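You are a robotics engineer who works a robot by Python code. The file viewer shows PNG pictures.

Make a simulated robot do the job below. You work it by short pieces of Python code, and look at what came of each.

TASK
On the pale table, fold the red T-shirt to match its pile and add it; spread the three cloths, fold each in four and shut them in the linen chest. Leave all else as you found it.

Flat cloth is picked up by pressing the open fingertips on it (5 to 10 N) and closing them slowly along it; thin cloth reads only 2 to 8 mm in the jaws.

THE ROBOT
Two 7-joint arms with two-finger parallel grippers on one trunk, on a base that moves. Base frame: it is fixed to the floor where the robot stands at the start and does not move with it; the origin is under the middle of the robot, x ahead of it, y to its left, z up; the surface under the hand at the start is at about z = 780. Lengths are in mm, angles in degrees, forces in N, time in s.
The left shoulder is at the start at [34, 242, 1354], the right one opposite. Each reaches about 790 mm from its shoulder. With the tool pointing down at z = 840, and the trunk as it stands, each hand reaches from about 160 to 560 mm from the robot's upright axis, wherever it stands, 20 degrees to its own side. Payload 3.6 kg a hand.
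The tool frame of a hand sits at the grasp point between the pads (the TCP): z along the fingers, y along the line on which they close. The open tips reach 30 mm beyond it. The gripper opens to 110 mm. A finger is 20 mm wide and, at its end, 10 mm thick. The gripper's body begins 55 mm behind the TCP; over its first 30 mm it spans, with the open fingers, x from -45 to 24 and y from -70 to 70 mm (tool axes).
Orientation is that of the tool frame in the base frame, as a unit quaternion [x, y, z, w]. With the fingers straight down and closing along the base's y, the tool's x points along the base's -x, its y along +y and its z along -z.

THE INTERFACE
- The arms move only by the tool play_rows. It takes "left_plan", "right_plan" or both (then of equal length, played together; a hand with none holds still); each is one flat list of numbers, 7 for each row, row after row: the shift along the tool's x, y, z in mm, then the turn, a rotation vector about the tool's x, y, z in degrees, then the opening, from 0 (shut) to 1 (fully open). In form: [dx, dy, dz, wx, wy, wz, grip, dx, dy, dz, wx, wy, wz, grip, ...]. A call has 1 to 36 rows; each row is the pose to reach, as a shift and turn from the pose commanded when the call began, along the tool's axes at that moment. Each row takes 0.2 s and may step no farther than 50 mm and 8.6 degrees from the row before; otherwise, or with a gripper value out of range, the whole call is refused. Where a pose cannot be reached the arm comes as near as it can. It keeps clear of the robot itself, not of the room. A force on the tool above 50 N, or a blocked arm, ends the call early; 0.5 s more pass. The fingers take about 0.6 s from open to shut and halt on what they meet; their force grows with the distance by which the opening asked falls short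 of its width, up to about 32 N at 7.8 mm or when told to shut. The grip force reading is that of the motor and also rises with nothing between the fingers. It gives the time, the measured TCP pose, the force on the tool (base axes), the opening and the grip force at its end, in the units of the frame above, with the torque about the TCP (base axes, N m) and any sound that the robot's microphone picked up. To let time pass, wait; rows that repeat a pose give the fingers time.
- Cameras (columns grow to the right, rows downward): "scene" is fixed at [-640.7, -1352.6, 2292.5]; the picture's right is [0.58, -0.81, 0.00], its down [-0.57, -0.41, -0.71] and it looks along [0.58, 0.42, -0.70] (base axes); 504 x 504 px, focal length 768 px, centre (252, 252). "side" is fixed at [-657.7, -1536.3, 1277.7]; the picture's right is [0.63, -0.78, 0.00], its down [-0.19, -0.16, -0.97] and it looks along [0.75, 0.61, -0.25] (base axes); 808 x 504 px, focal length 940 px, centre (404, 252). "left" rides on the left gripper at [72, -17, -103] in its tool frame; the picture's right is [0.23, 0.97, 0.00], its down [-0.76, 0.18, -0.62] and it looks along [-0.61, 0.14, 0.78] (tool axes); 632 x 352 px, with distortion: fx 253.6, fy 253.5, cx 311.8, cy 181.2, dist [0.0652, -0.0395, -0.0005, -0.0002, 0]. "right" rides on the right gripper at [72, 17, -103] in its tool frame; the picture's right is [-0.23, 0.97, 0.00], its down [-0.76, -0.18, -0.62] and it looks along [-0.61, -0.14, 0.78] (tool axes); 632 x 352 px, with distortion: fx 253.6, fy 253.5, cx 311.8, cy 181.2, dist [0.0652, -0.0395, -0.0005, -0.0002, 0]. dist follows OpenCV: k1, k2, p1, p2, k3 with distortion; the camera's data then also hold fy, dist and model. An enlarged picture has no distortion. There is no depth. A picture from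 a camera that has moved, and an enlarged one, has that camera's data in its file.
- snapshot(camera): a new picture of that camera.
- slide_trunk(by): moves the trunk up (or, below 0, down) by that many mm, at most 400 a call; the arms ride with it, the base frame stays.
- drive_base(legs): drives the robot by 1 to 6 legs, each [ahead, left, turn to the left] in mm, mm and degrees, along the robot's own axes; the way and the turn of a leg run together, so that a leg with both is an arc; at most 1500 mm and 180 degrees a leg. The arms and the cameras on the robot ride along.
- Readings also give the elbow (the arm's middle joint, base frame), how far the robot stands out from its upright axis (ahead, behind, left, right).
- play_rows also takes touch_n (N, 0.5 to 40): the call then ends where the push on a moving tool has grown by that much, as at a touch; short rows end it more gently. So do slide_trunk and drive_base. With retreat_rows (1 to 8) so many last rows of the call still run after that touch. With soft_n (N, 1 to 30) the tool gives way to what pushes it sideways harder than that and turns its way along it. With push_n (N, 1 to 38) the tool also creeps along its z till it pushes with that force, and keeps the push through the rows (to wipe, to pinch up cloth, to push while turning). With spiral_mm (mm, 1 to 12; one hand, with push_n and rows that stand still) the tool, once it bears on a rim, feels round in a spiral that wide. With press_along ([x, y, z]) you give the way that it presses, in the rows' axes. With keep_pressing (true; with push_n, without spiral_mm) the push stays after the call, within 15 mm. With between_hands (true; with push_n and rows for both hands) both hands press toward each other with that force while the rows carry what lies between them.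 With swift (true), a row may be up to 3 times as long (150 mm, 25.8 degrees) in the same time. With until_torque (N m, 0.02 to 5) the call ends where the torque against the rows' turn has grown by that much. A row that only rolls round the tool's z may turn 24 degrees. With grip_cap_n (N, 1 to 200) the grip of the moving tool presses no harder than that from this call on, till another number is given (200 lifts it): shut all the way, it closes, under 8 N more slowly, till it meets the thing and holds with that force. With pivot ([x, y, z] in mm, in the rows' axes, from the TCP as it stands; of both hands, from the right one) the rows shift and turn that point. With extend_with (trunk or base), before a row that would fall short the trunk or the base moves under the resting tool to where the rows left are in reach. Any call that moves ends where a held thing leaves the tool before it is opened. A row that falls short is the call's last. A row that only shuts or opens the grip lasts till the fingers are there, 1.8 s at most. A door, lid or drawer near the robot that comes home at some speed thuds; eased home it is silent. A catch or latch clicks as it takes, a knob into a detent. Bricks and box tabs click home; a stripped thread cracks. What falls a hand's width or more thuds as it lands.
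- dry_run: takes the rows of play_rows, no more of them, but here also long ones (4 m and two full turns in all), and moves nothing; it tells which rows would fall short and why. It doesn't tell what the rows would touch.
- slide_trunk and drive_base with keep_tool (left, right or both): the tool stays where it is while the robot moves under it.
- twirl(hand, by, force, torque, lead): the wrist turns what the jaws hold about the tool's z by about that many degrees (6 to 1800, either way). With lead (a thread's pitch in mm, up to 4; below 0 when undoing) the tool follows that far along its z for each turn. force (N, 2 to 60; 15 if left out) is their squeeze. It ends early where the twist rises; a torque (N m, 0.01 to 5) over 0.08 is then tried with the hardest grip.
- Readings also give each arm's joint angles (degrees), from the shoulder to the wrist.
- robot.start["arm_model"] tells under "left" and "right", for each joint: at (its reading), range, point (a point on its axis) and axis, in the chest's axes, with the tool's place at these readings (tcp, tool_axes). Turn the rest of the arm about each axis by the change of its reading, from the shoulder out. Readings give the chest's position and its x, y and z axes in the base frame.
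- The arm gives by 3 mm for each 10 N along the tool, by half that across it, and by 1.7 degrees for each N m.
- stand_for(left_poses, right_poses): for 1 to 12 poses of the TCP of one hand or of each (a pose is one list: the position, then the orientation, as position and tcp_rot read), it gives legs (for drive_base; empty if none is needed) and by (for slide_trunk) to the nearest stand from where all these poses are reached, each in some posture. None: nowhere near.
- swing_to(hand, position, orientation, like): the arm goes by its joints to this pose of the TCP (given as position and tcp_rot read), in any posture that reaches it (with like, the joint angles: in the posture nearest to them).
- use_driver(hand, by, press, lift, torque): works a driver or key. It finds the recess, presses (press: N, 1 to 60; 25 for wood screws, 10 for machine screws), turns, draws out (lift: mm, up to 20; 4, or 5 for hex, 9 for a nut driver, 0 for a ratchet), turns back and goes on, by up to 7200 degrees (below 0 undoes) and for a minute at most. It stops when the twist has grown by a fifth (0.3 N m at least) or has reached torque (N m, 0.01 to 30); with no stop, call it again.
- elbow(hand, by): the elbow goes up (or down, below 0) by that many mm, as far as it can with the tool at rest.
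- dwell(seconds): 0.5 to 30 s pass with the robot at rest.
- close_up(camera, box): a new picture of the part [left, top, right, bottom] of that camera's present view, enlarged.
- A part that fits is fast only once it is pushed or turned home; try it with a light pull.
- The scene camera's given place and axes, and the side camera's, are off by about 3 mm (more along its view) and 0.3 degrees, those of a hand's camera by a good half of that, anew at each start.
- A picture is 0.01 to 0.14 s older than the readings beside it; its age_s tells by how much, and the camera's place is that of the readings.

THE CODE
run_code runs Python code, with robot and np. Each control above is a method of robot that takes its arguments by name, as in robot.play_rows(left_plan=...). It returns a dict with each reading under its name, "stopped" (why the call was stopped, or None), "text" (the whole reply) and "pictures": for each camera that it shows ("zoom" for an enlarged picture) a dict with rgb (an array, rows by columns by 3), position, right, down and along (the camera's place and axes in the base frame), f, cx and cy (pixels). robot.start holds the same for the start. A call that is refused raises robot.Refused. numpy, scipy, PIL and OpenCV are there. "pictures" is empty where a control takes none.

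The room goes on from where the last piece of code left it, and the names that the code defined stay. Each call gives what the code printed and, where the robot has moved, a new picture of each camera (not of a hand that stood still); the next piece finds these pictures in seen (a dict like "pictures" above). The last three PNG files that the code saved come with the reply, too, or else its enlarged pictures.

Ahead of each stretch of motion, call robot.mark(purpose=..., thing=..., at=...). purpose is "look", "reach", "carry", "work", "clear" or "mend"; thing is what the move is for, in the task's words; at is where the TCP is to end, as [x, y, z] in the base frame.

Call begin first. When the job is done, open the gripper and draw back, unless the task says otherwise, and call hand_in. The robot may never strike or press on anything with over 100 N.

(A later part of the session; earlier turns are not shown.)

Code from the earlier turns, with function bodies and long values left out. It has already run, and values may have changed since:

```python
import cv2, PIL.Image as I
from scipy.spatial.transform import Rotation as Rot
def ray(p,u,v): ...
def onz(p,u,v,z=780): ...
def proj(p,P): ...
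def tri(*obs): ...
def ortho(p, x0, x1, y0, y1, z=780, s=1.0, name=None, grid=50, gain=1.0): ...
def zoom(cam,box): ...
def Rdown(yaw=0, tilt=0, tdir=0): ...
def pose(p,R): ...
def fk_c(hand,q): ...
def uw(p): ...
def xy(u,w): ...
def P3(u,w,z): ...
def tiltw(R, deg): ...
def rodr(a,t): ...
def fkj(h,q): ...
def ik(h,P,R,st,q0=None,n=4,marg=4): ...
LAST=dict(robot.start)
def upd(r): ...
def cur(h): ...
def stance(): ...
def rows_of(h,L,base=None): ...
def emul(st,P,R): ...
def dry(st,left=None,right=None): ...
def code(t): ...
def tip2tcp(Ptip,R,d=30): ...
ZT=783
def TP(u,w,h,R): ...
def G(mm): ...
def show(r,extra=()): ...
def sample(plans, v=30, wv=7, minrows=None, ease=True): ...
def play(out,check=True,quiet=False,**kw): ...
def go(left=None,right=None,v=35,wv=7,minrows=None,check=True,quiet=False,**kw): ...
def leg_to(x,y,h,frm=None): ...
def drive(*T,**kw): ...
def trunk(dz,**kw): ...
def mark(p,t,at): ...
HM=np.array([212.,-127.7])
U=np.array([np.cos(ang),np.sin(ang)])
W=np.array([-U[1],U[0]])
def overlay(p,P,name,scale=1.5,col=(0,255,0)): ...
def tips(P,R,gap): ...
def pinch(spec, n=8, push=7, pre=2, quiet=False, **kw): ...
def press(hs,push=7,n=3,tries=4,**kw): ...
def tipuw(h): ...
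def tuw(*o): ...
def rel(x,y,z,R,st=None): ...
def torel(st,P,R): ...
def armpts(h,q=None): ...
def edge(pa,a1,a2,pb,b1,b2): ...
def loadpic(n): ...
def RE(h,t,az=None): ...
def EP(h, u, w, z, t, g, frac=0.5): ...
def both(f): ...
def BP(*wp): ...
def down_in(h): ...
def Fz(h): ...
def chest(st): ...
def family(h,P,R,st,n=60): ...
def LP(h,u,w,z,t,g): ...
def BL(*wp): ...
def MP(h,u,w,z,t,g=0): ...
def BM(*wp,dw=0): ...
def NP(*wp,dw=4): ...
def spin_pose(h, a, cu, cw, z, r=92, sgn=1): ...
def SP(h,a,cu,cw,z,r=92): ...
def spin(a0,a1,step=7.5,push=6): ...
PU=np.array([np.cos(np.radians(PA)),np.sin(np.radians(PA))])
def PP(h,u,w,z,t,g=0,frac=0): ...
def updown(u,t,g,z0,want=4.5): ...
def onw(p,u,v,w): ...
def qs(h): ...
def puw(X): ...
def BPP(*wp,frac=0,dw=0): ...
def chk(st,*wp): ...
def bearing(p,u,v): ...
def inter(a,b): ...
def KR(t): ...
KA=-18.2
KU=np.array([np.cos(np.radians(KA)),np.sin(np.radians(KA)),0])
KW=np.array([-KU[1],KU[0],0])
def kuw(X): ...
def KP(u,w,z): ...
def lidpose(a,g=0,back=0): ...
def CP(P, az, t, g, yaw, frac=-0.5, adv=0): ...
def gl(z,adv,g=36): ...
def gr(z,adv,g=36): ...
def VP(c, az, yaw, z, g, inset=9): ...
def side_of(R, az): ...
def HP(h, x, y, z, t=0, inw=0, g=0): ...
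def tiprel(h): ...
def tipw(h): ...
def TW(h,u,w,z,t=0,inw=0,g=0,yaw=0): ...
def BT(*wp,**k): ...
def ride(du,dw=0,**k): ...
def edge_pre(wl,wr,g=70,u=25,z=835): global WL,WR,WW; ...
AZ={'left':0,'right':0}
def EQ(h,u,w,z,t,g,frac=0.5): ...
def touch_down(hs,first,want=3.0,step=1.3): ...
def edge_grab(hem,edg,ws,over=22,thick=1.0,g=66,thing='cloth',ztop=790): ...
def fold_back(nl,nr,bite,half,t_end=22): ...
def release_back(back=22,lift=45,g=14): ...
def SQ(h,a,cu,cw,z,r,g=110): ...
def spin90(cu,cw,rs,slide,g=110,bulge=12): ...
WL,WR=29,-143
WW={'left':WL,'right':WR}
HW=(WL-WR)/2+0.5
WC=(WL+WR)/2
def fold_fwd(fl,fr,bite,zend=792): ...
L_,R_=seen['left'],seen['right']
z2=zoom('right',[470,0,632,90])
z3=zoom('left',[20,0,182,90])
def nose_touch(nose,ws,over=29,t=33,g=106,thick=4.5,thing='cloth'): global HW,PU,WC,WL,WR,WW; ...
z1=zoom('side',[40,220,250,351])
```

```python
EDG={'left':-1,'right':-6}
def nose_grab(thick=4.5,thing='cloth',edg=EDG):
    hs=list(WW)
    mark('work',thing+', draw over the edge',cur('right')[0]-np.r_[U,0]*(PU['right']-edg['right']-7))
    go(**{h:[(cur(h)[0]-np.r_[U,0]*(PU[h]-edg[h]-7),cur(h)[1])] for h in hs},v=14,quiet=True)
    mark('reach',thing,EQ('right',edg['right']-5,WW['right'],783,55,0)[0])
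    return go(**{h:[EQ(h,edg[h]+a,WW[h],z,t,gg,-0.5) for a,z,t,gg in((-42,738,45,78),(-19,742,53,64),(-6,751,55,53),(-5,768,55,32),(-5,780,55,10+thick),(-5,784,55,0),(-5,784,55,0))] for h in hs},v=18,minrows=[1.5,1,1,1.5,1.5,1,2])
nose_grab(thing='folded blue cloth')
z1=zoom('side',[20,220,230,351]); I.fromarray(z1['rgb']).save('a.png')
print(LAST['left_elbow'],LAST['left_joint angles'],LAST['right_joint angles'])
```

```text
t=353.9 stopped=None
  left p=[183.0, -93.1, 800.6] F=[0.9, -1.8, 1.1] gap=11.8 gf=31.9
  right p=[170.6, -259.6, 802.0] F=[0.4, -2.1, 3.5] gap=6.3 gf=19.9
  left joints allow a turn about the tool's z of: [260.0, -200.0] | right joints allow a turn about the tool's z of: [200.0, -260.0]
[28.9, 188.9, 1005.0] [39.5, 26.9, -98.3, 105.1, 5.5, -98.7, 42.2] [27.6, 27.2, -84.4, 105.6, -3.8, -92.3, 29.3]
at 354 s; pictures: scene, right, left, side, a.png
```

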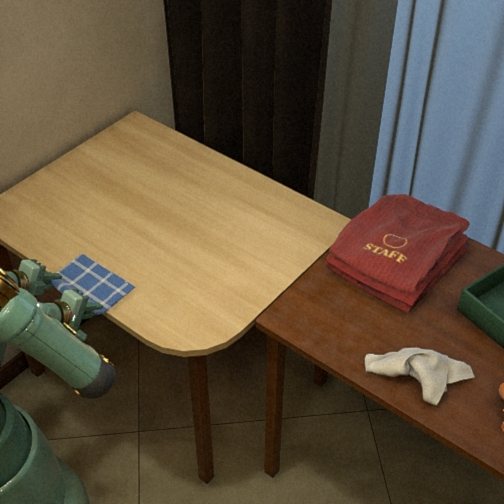

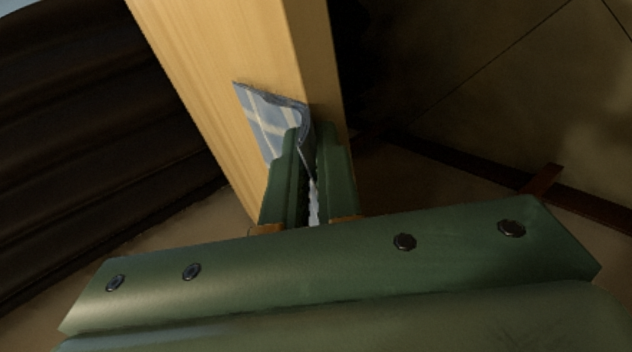

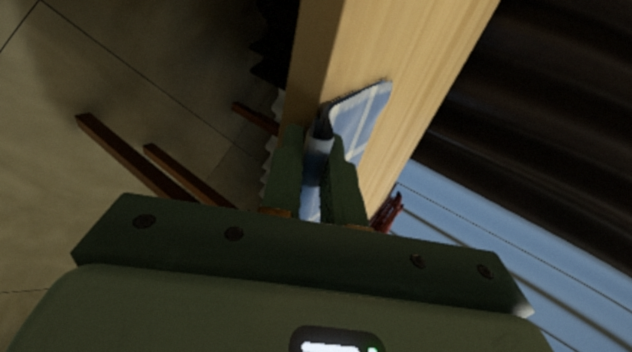

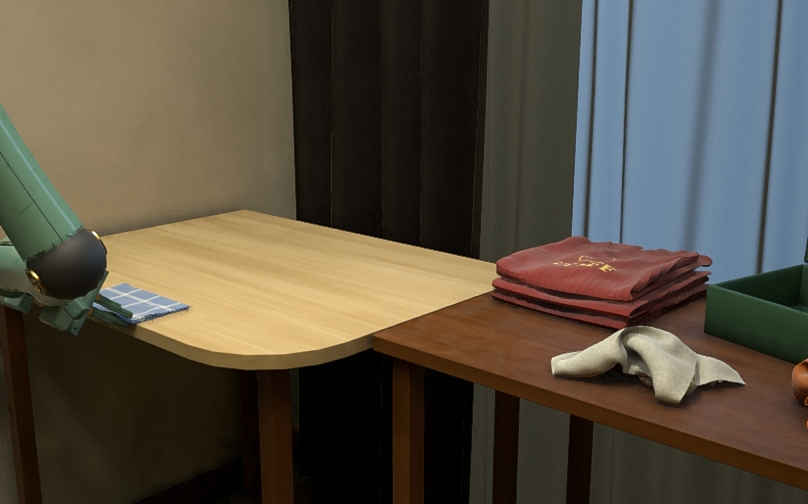

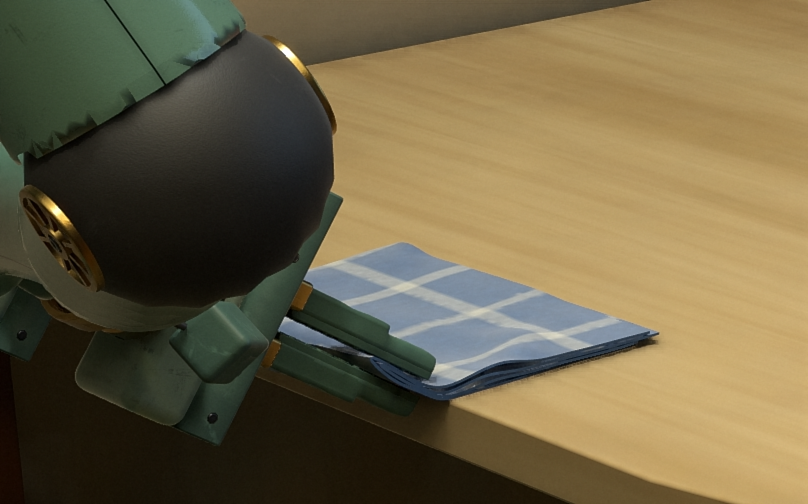

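```python
print(LAST['time'], stance())
zl=zoom('left',[240,60,420,240]); zr=zoom('right',[220,60,400,240])
print(zl['rgb'].shape)
I.fromarray(np.hstack([zl['rgb'],zr['rgb']])).save('a.png')
K0=np.array([685.,-1185.,0.])
def KT(h,u,w,z,t=0,g=0):
    s=1 if h=='left' else -1
    R=Rot.from_euler('z',KA,degrees=True)*Rdown(-90*s,t,0)
    return (KP(u,w,z)-R.apply([0,0,30]),R,G(g))
def KB(wc,*wp): return dict(left=[KT('left',a[0],wc+HW,*a[1:]) for a in wp],right=[KT('right',a[0],wc-HW,*a[1:]) for a in wp])
print(KU,KW,HW)
for d in (446,):
    b=KP(-d,0,0); st=(b[0],b[1],KA,-104); print(st)
    for wp in [(0,1020,5),(120,1010,10),(190,915,18),(130,850,10),(70,797,4),(45,797,0)]:
        pl=KB(0,wp); s=''
        for h in WW:
            e,q,el=ik(h,*pl[h][0][:2],st,q0=np.array([60,10,-65,60,70,-90,-15.]),n=3); s+=' %s e=%s q=%s'%(h[0],e,q.round(0))
        print(wp,s)
```

```text
353.9 (-199.4, -155.6, -3.1, -104.70000000000005)
(351, 632, 3)
[ 0.9 -0.3  0. ] [0.3 0.9 0. ] 83.5
(np.float64(261.312465020005), np.float64(-1045.6986263435442), -18.2, -104)
(0, 1020, 5)  l e=0.3 q=[  75.   24.  -67.  107.  122. -136.   36.] r e=0.3 q=[  75.   24.  -67.  107.  121. -136.   36.]
(120, 1010, 10)  l e=0.2 q=[  74.   15.  -60.   79.  101. -128.    8.] r e=0.2 q=[  74.   15.  -60.   79.  101. -128.    8.]
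(190, 915, 18)  l e=0.4 q=[ 69.   8. -63.  58.  73. -97. -17.] r e=0.4 q=[ 69.   8. -63.  59.  73. -97. -17.]
(130, 850, 10)  l e=0.0 q=[ 62.  10. -65.  63.  76. -99. -14.] r e=0.0 q=[ 62.  11. -65.  64.  76. -99. -13.]
(70, 797, 4)  l e=0.0 q=[  55.   13.  -66.   69.   77. -100.  -10.] r e=0.0 q=[  55.   13.  -66.   69.   77. -100.  -10.]
(45, 797, 0)  l e=0.0 q=[  54.   14.  -66.   72.   81. -105.   -6.] r e=0.0 q=[  54.   14.  -66.   72.   81. -105.   -6.]
at 354 s; pictures: a.png
```

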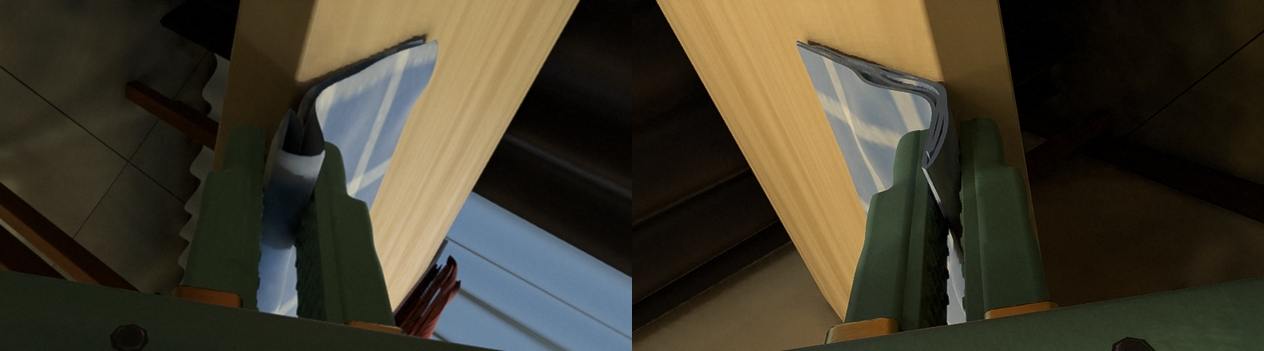

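```python
mark('carry','folded blue cloth',KP(70,0,827))
go(**BT((8,830,45),(55,915,25),(75,1015,14)),v=[22,30,34])
print(LAST['left_elbow'],LAST['right_elbow'],LAST['left_joint angles'],tiprel('left'),tiprel('right'))
z1=zoom('side',[20,110,330,340]); I.fromarray(z1['rgb']).save('a.png')
```

```text
t=356.7 stopped=None
  left p=[281.7, -99.1, 1044.2] F=[-0.1, -0.3, -0.5] gap=7.4 gf=27.1
  right p=[273.4, -264.5, 1040.9] F=[-0.2, -0.4, -0.5] gap=5.2 gf=32.1
  left joints allow a turn about the tool's z of: [210.0, -150.0] | right joints allow a turn about the tool's z of: [150.0, -210.0]
[149.9, 170.2, 1155.1] [104.2, -499.0, 1118.1] [75.1, 24.1, -68.6, 104.8, 106.6, -128.5, 27.6] [ 484.8   82.6 1015.1] [ 485.1  -83.4 1011.7]
at 357 s; pictures: scene, right, left, side, a.png
```

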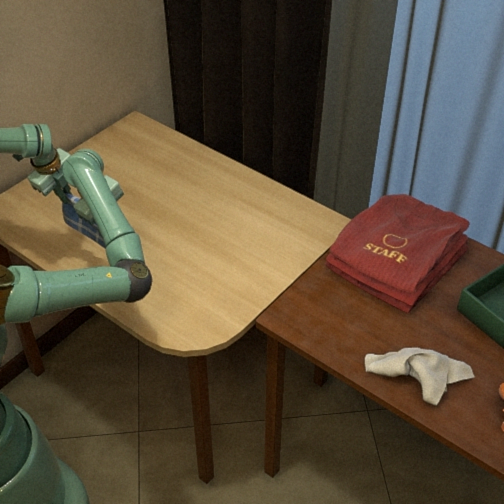

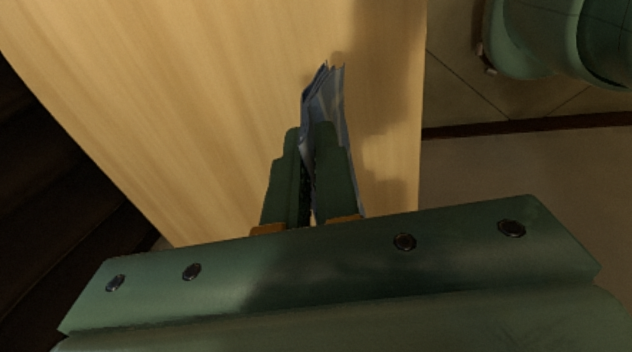

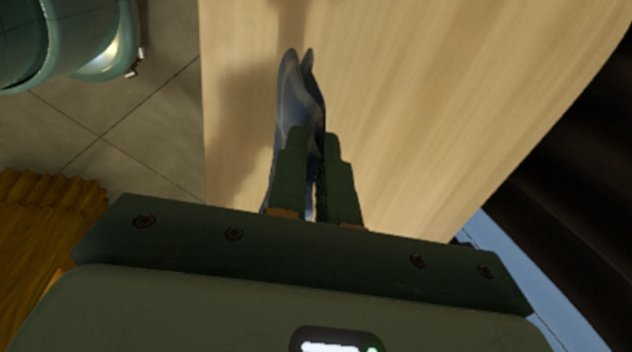

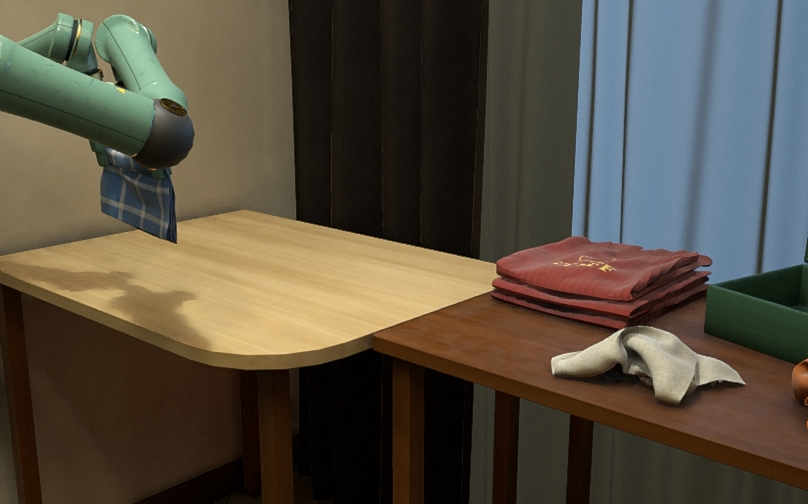

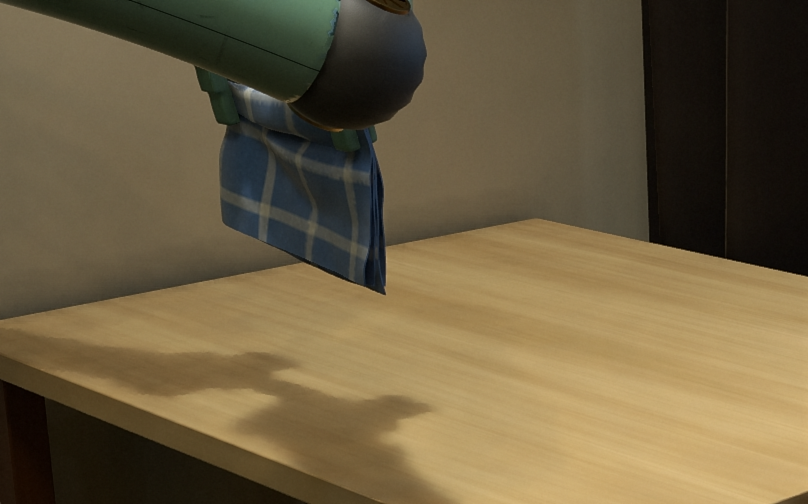

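```python
print('bottom',onw(z1,385,293,-153),onw(z1,222,222,53))
drive((-80,-680,-10),(258,-1045,-18.2))
z1=zoom('side',[560,130,808,400]); I.fromarray(z1['rgb']).save('a.png')
print(kuw(cur('left')[0]),kuw(cur('right')[0]))
```

```text
bottom [  79.7 -153.   904.7] [ 66.9  53.  932.8]
base [250.3, -1047.0, -18.1] stopped None [520.0, 310.0, 410.0, 390.0]
[  28.9   78.1 1043.9] [  30.4  -87.7 1041.3]
at 368 s; pictures: scene, right, left, side, a.png
```

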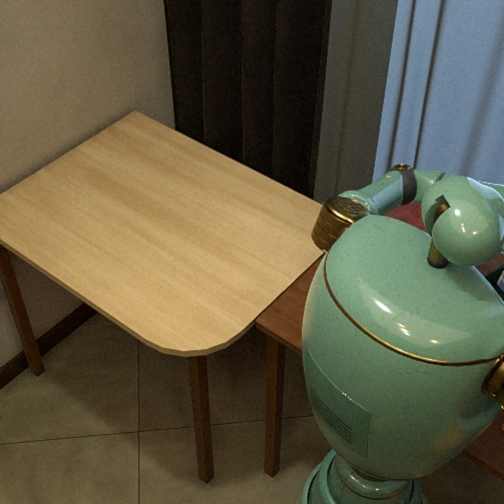

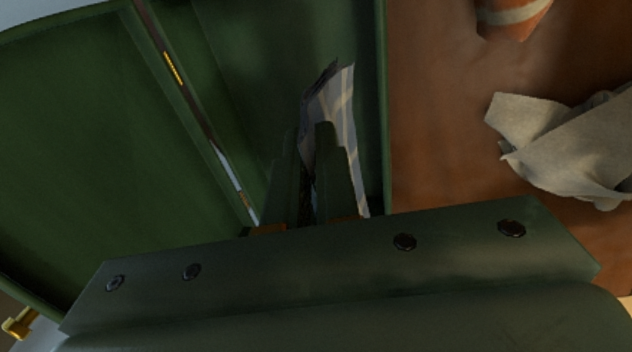

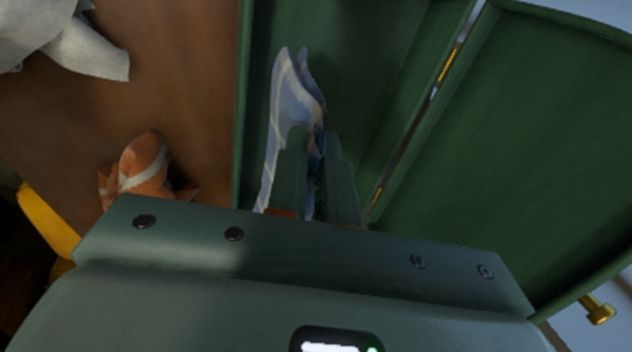

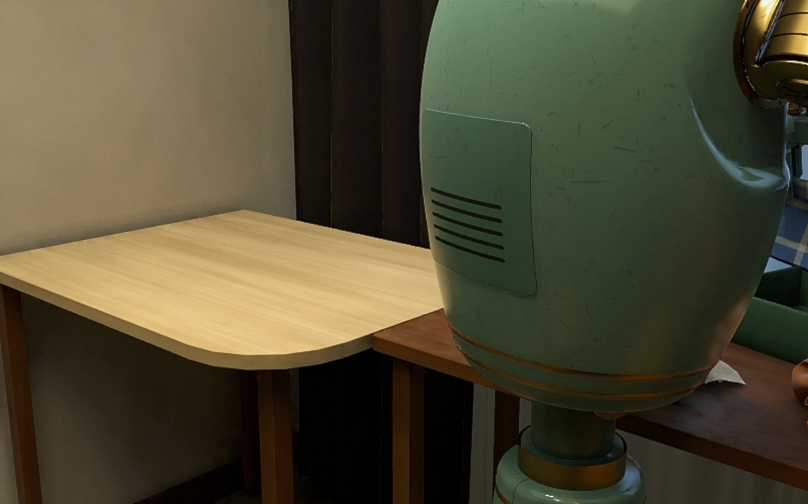

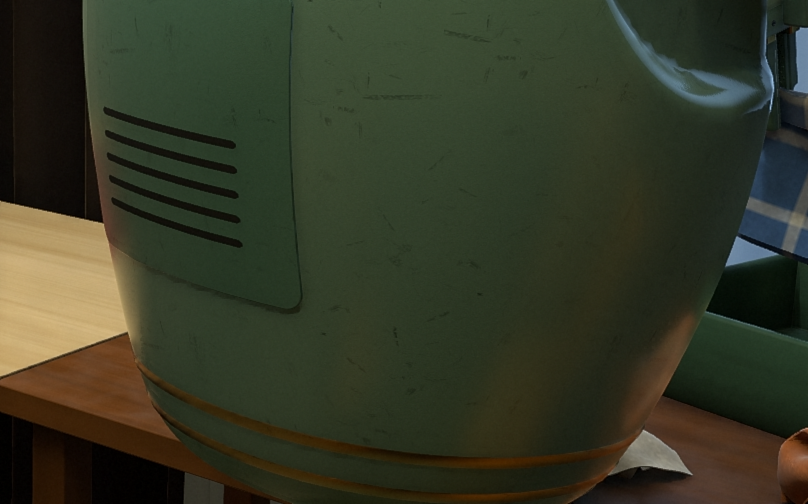

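```python
L_,R_=seen['left'],seen['right']
SV={'L1':L_,'R1':R_}
def up(p,name,s=2,gain=1.8):
    im=np.clip((p['rgb']/255.)**0.7*255*gain/1.5,0,255).astype(np.uint8)
    im=cv2.resize(im,None,fx=s,fy=s,interpolation=cv2.INTER_CUBIC); return im
def draw(p,lines,s=2,gain=1.8):
    im=up(p,'',s,gain)
    for A,B,col in lines:
        pts=proj(p,np.linspace(A,B,40))*s
        for a in pts:
            if a[0]>-1000: cv2.circle(im,(int(a[0]),int(a[1])),1,col,-1)
    return im
def boxl():
    ls=[]
    for z,m,col in((861,0,(255,0,0)),(787,6,(255,255,0))):
        c=[KP(m,181-m,z),KP(238-m,181-m,z),KP(238-m,-181+m,z),KP(m,-181+m,z)]
        ls+=[(c[i],c[(i+1)%4],col) for i in range(4)]
    return ls
I.fromarray(draw(L_,boxl())).save('a.png'); I.fromarray(draw(R_,boxl())).save('b.png')
```

```text
at 368 s; pictures: a.png, b.png
```

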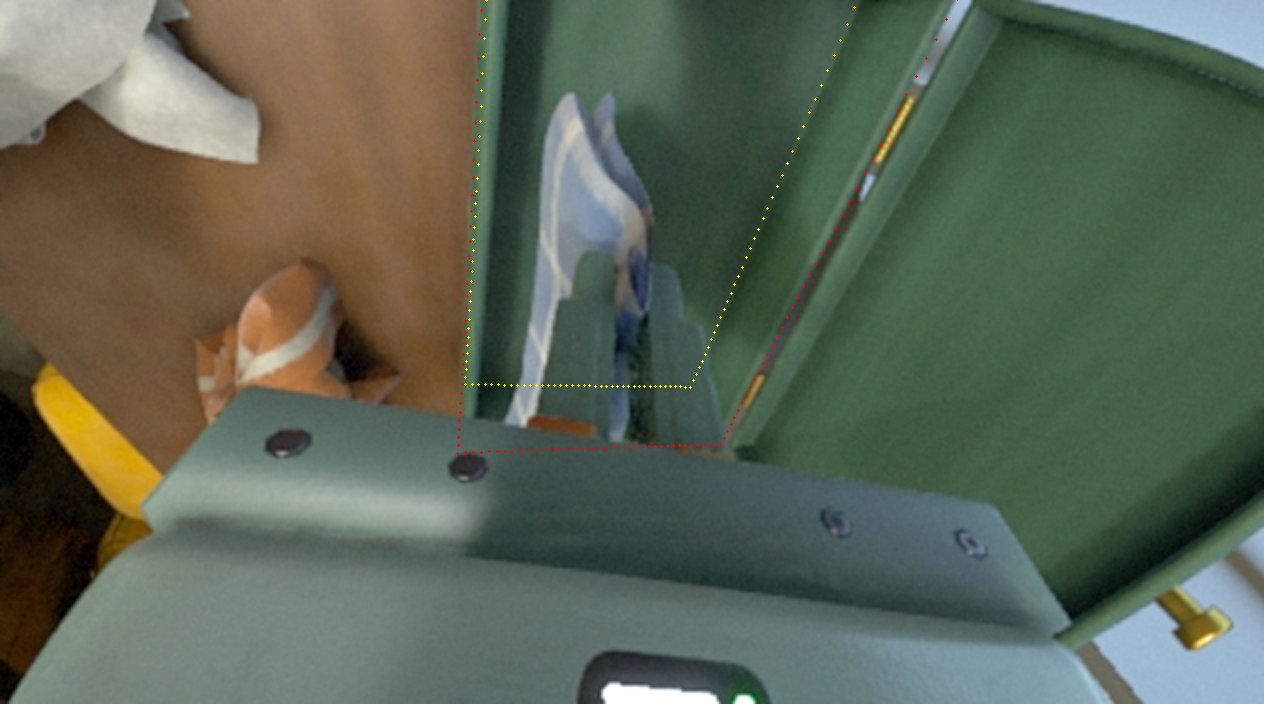

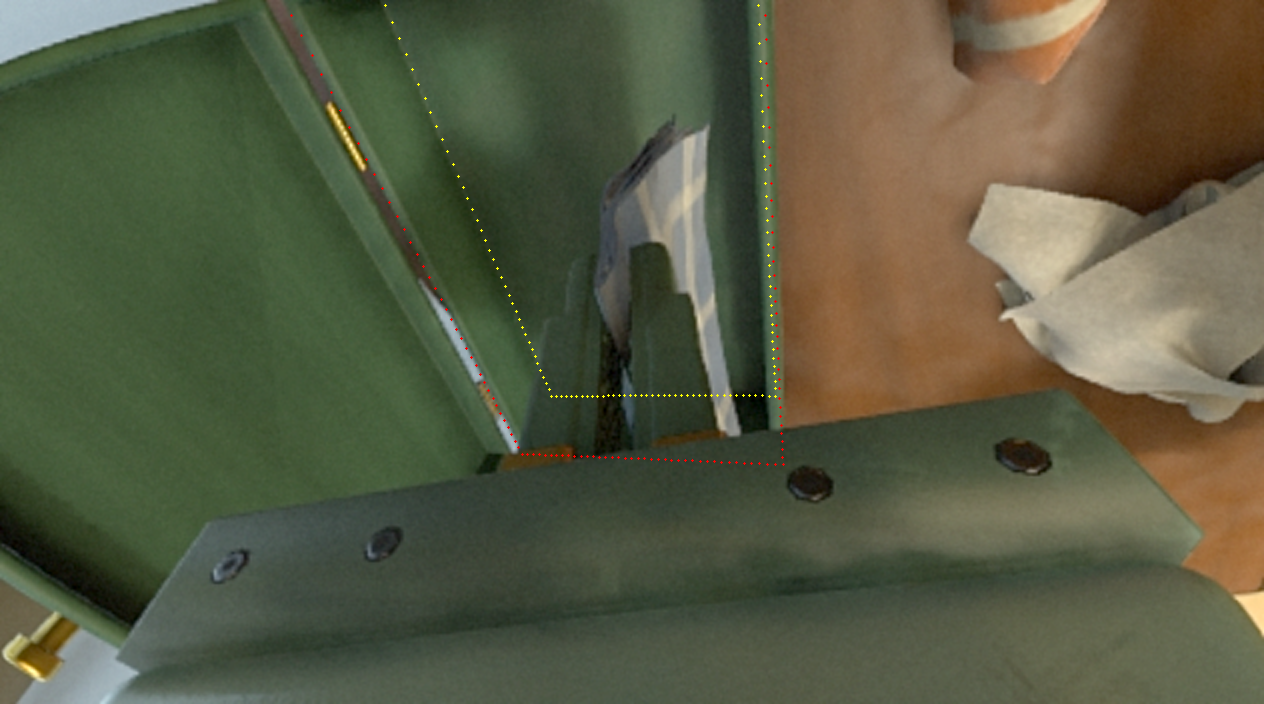

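```python
def onkw(p,u,v,w):
    d=ray(p,u,v); t=(w-kuw(p['position'])[1])/(d@KW); return kuw(p['position']+t*d).round(1)
print(kuw(L_['position']),kuw(R_['position']))
for w in (90,98,105): print(w,onkw(L_,285.5,46.5,w),onkw(L_,305,47.5,w))
for w in (-100,-108,-115): print(w,onkw(R_,354,63,w),onkw(R_,336,59,w))
print('rim L',kuw(onz(L_,241,10,861)),kuw(onz(L_,253.5,10,861)),'R',kuw(onz(R_,386,10,861)),kuw(onz(R_,374,10,861)))
print('back L',kuw(onz(L_,459,20,861)),kuw(onz(L_,465,20,861)))
zl=zoom('left',[220,0,500,156]); I.fromarray(up(zl,'',2)).save('a.png')
zr=zoom('right',[130,0,410,156]); I.fromarray(up(zr,'',2)).save('b.png')
```

```text
[ -12.7  150.  1140.7] [  -9.4 -160.3 1138. ]
90 [ 45.9  90.  853.9] [ 70.2  90.  839.5]
98 [ 38.1  98.  892.1] [ 59.2  98.  879.6]
105 [ 31.3 105.  925.6] [ 49.5 105.  914.7]
-100 [  21.6 -100.   917.3] [  39.9 -100.   895.7]
-108 [  17.4 -108.   946.6] [  33.4 -108.   927.9]
-115 [  13.8 -115.   972.2] [  27.6 -115.   956.1]
rim L [  0.6 112.5 861. ] [ 11.2 114.8 861. ] R [  -2.7 -122.9  861. ] [   7.3 -125.   861. ]
back L [227.  150.5 861. ] [234.5 152.  861. ]
at 368 s; pictures: a.png, b.png
```

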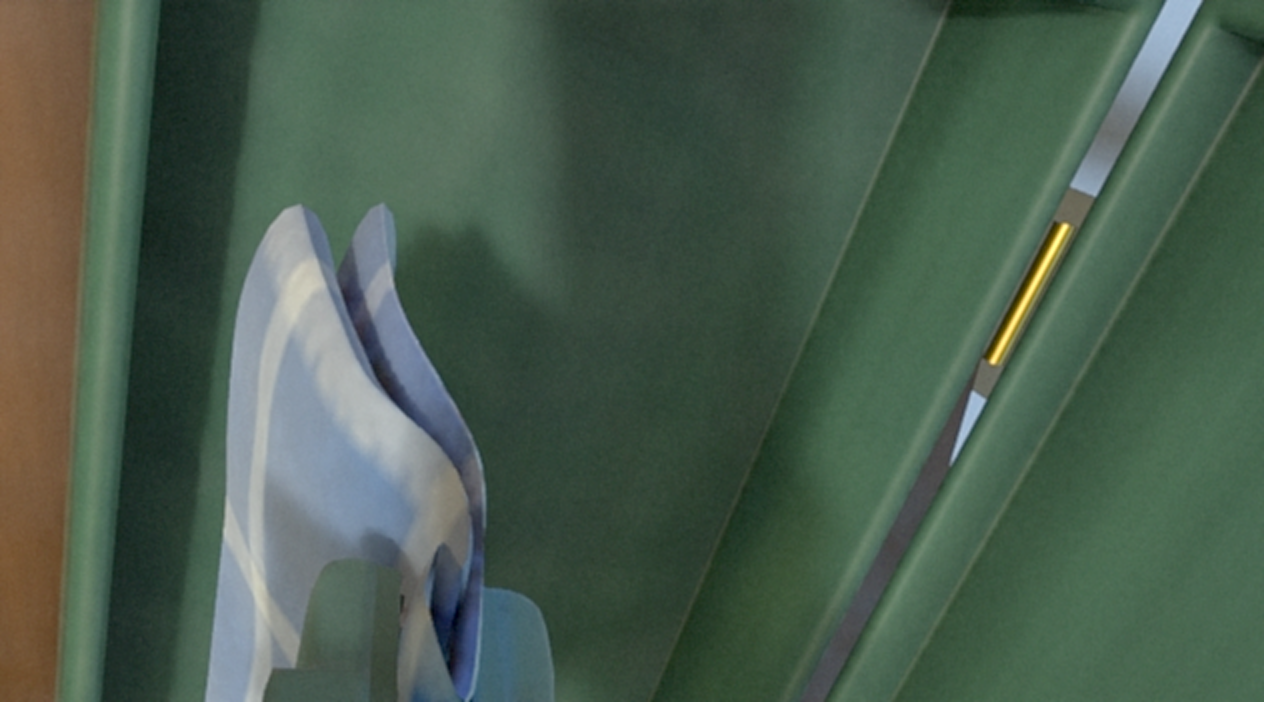

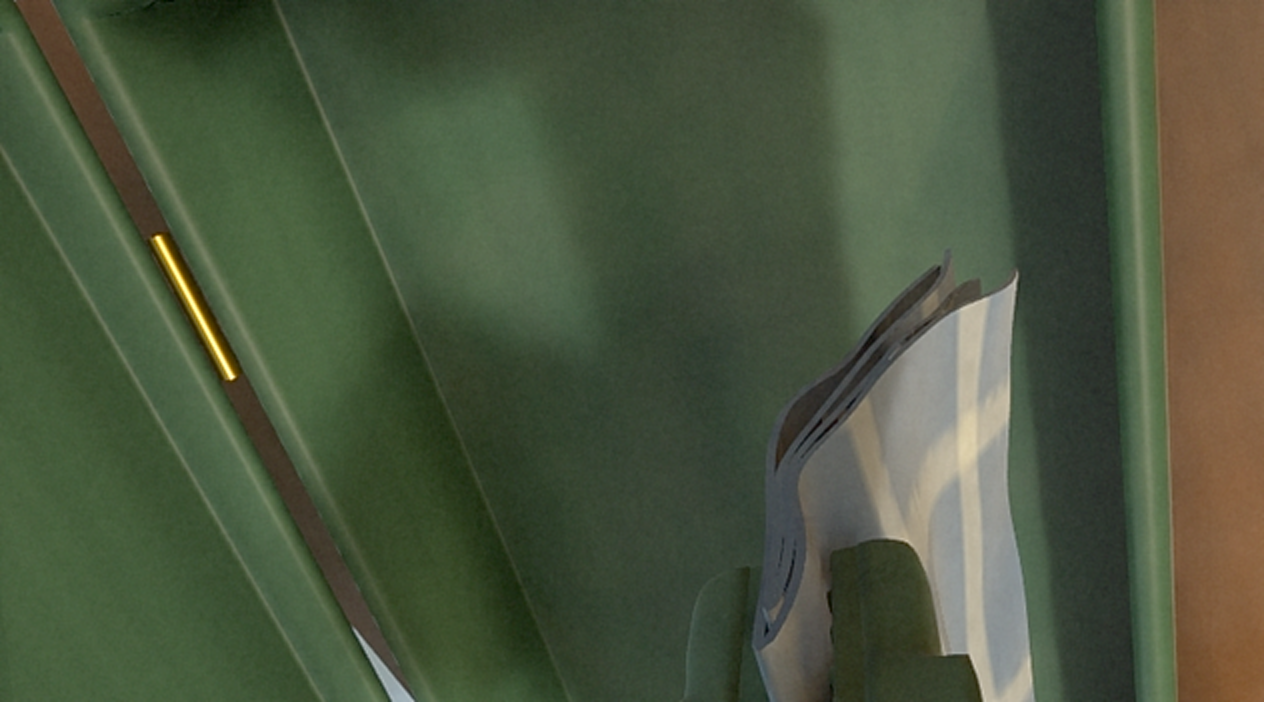

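```python
mark('carry','folded blue cloth',KP(85,0,830))
go(**KB(0,(130,1000,16),(196,960,18),(208,914,18)),v=[34,26,18])
L_,R_=seen['left'],seen['right']
zl=zoom('left',[200,0,480,156]); I.fromarray(up(zl,'',2)).save('a.png')
zr=zoom('right',[150,0,430,156]); I.fromarray(up(zr,'',2)).save('b.png')
```

```text
t=370.6 stopped=None
  left p=[899.4, -1167.7, 942.6] F=[0.1, -0.4, -0.2] gap=7.0 gf=26.9
  right p=[847.8, -1326.6, 941.5] F=[-0.3, -0.7, -0.3] gap=5.2 gf=32.2
  left joints allow a turn about the tool's z of: [140.0, -220.0] | right joints allow a turn about the tool's z of: [220.0, -150.0]
at 371 s; pictures: scene, right, left, side, a.png, b.png
```

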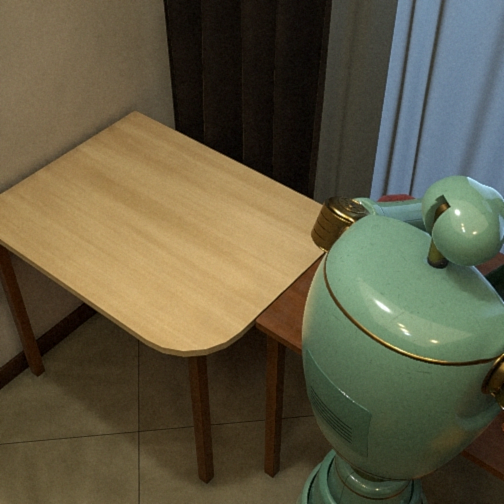

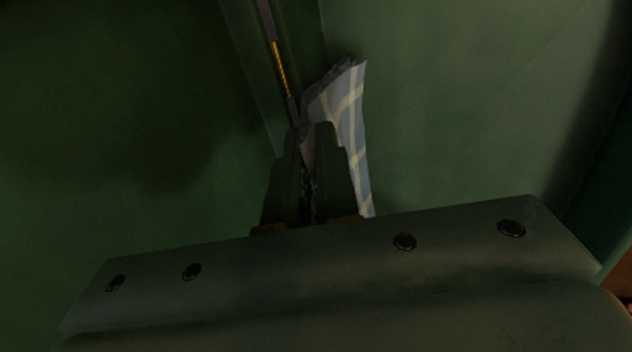

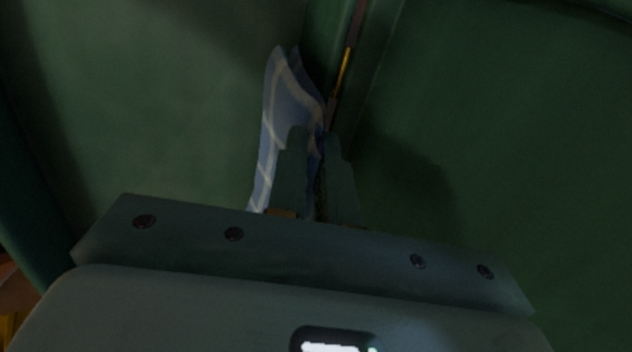

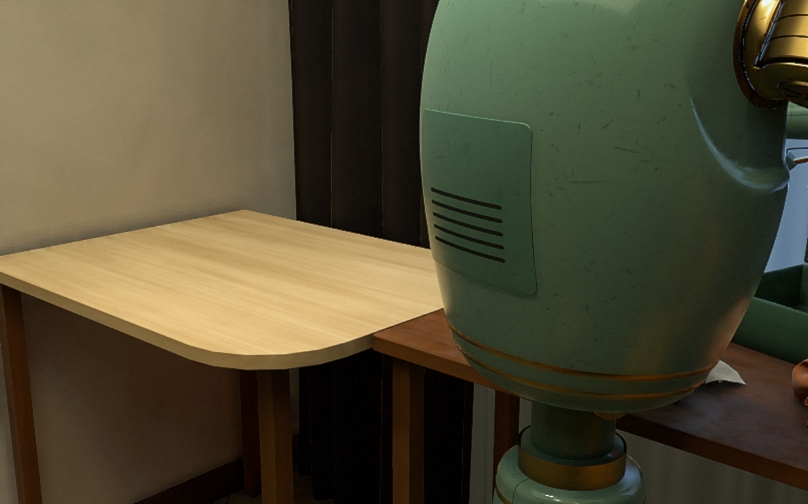

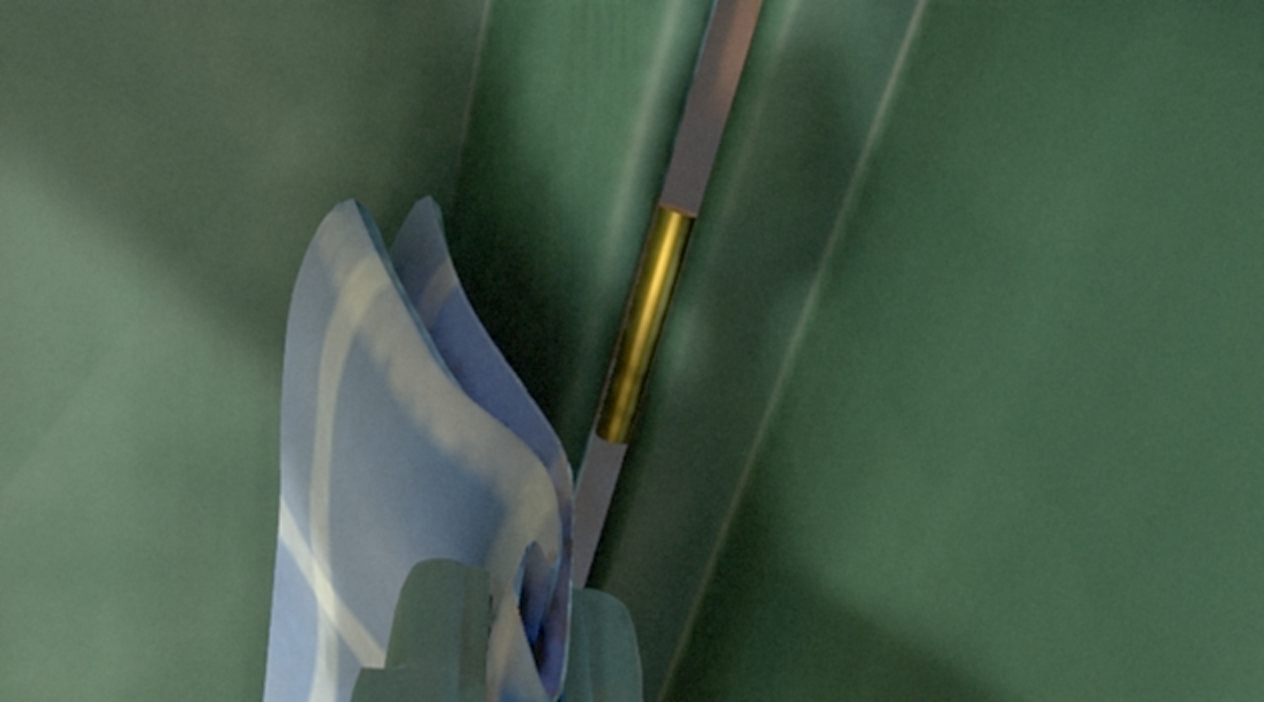

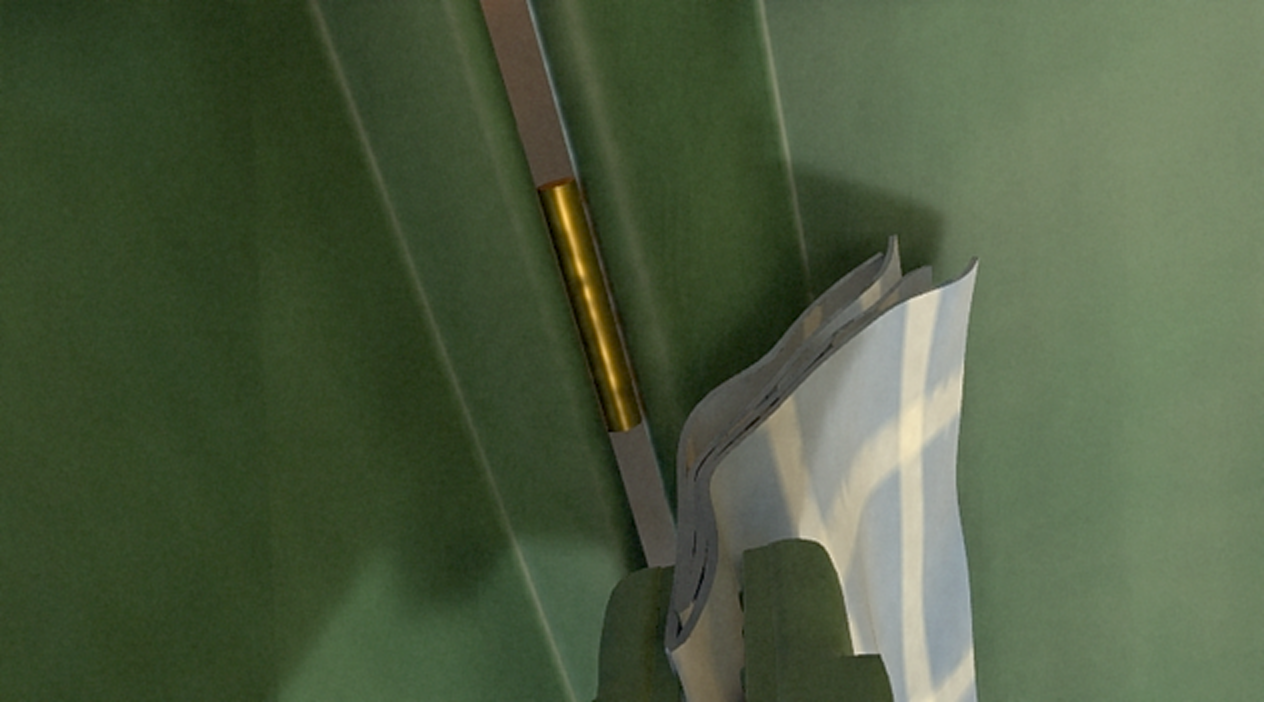

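```python
def uz_inter(o1,o2):
    A=[];b=[]
    for p,u,v in (o1,o2):
        d=ray(p,u,v); c=kuw(p['position']); du,dz=d@KU,d[2]; A.append([dz,-du]); b.append(dz*c[0]-du*c[2])
    return np.linalg.solve(A,b).round(1)
def zp(box,x,y,cam,s=2):  # pixel in an s-times shown zoom -> ray by zoom pic
    pass
# previous zooms are no longer held: convert their pixels through the undistorted model
def rayz(p,box,x,y,s=2):
    q=dict(p); q['dist']=None; k=(box[2]-box[0])/632.
    return q,box[0]+x/s*k,box[1]+y/s*k
print(zl['f'],zl['cx'],zl['cy'],zl['along'],L_['along'])
for a,b in (((SV['L1'],427,3),(zl,245,1)),):
    print(uz_inter(a,b))
print(kuw(onz(zl,245,1,790)),kuw(onz(zr,380,1,790)), kuw(onz(zl,245,1,785)))
I.fromarray(up(SV['L1'],'',2,2.2)[0:300,700:1100]).resize((1200,900)).save('a.png')
```

```text
582.3 253.5 406.9 [ 0.2 -0.7 -0.7] [ 0.1 -0.7 -0.7]
[234.1 782.4]
[231.5 138.9 790. ] [ 227.8 -138.6  790. ] [233.2 138.6 785. ]
at 371 s; pictures: a.png
```

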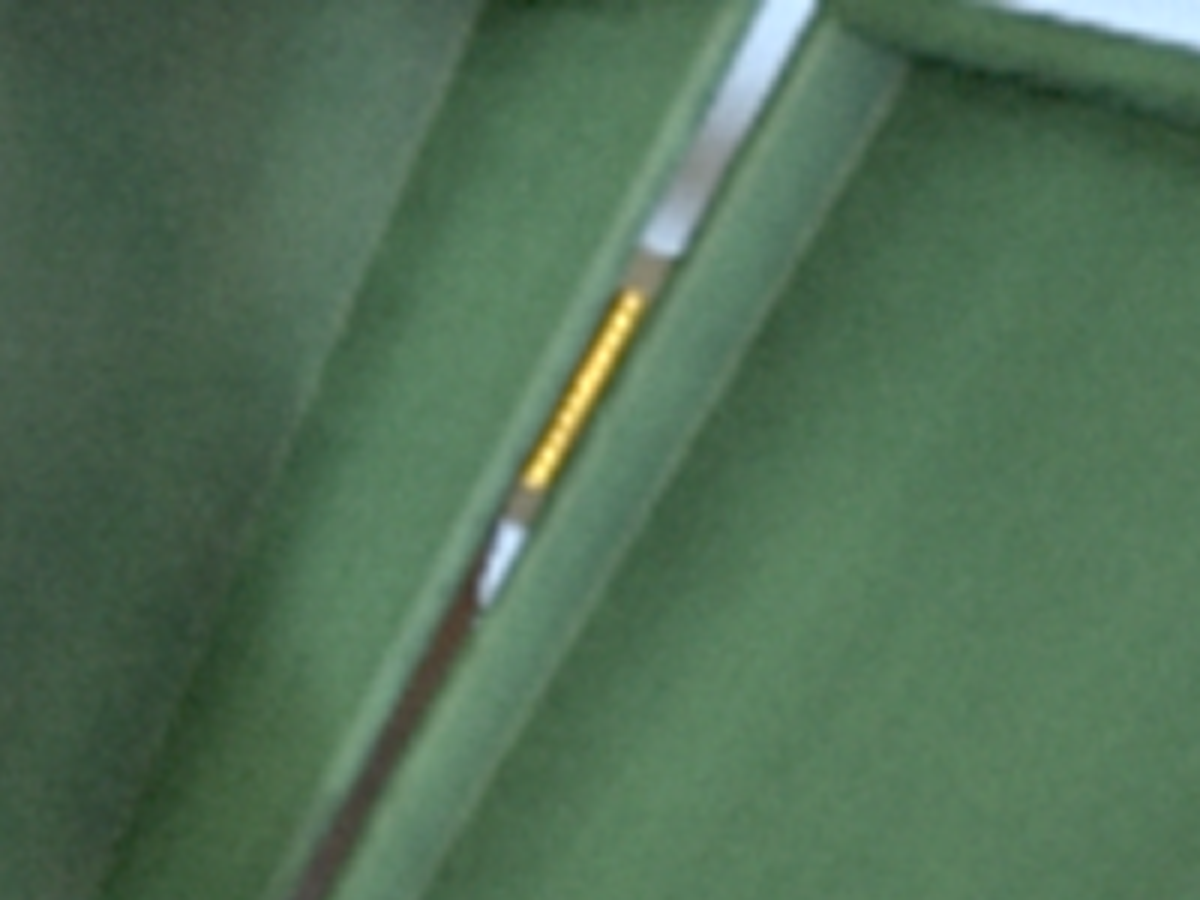

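```python
go(**KB(0,(205,908,17),(180,899,15),(142,877,12),(108,844,8),(90,817,4),(84,804,2)),v=[8,14,20,22,18,12])
L_,R_=seen['left'],seen['right']
I.fromarray(np.vstack([up(L_,'',1.5),up(R_,'',1.5)])).save('a.png')
```

```text
t=373.9 stopped=None
  left p=[789.8, -1131.5, 834.8] F=[-0.5, -0.4, 0.9] gap=7.0 gf=25.9
  right p=[738.3, -1290.2, 836.4] F=[0.3, -0.1, 6.6] gap=5.2 gf=31.9
  left joints allow a turn about the tool's z of: [150.0, -190.0] | right joints allow a turn about the tool's z of: [210.0, -150.0]
at 374 s; pictures: scene, right, left, side, a.png
```

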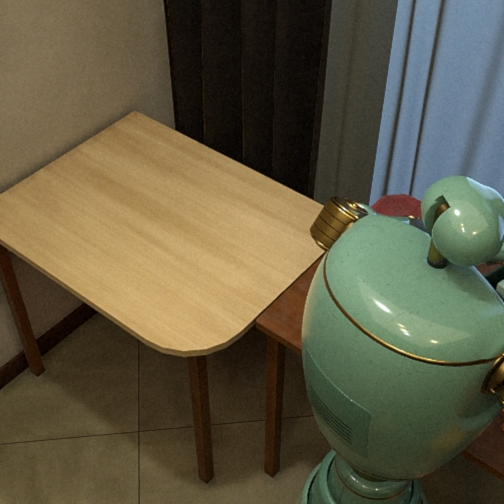

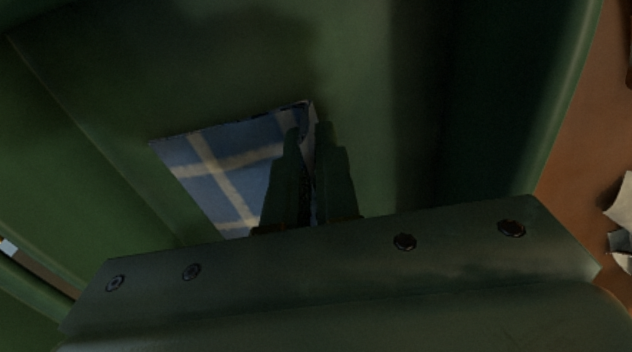

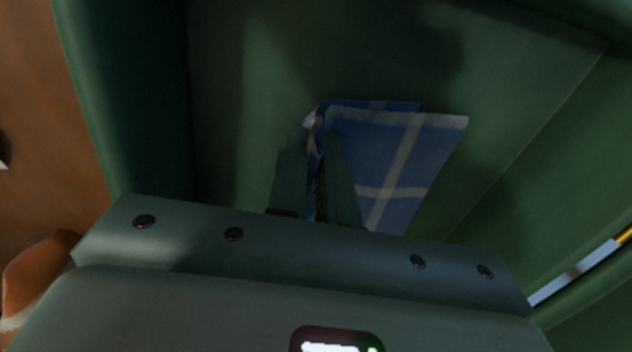

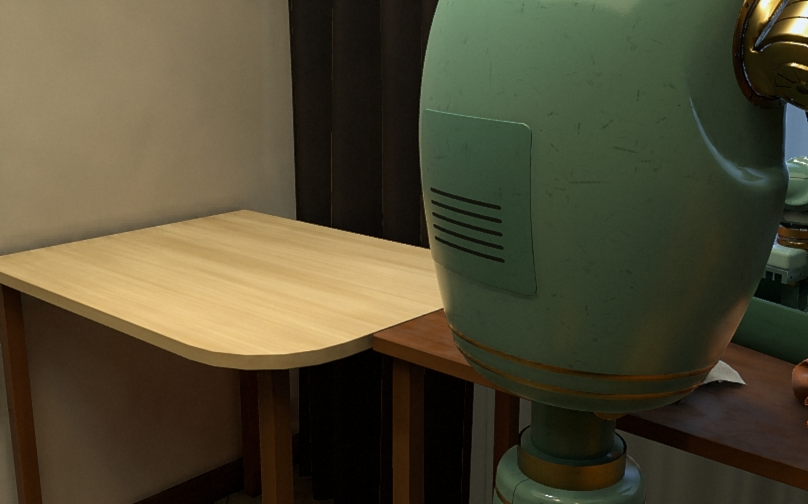

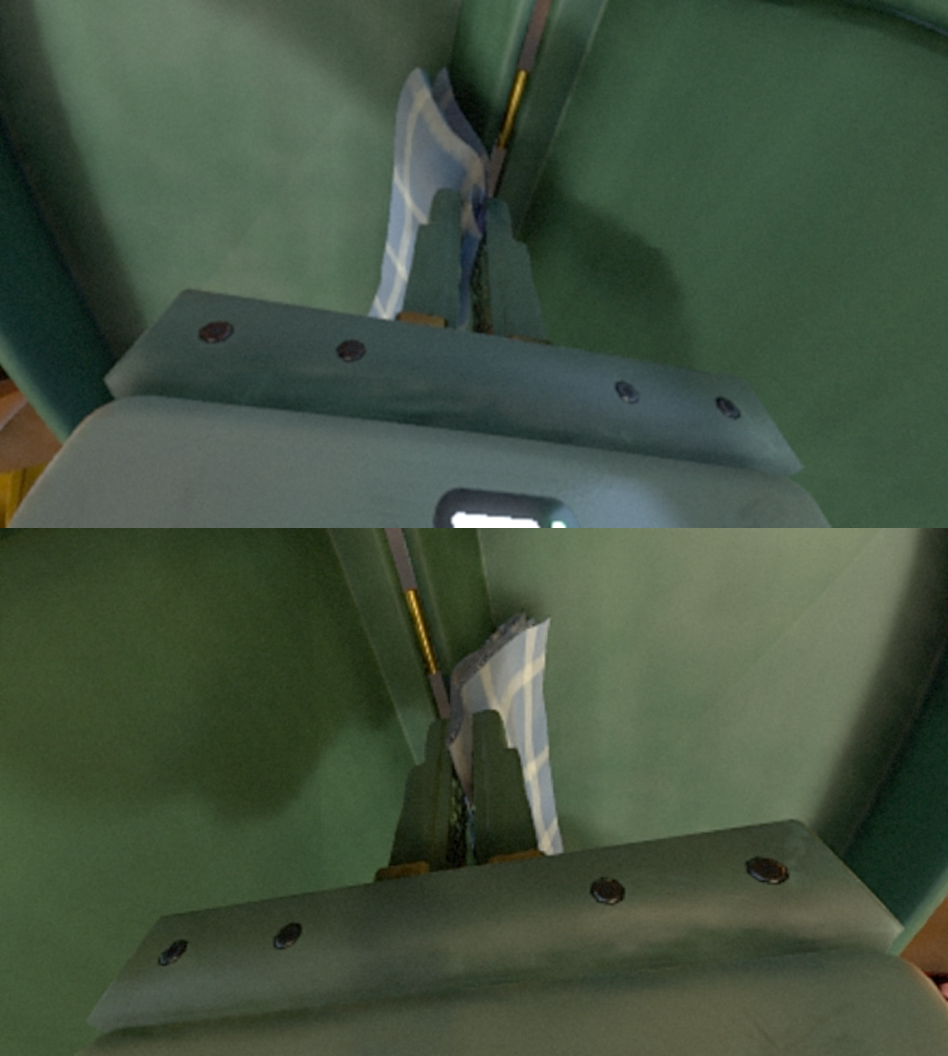

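```python
print(LAST['right_moment'],LAST['left_moment'],LAST['right_wrist_force'],LAST['right_elbow'])
L_,R_=seen['left'],seen['right']
zl=zoom('left',[240,60,500,205]); I.fromarray(up(zl,'',2,2.4)).save('a.png')
zr=zoom('right',[130,60,390,205]); I.fromarray(up(zr,'',2,2.4)).save('b.png')
zs=zoom('side',[700,200,808,330]); I.fromarray(up(zs,'',1,1.8)).save('c.png')
for z in (790,796): print(kuw(onz(L_,468,117,z)),kuw(onz(L_,418,102,z)),kuw(onz(R_,147,143,z)))
```

```text
[-0.1, -0.02, 0.01] [0.0, -0.03, 0.01] [0.3, -0.1, 6.6] [456.1, -1378.0, 1047.9]
[179.  110.5 790. ] [143.5 112.9 790. ] [199.  -94.1 790. ]
[174.3 112.3 796. ] [140.2 114.7 796. ] [193.5 -96.6 796. ]
at 374 s; pictures: a.png, b.png, c.png
```

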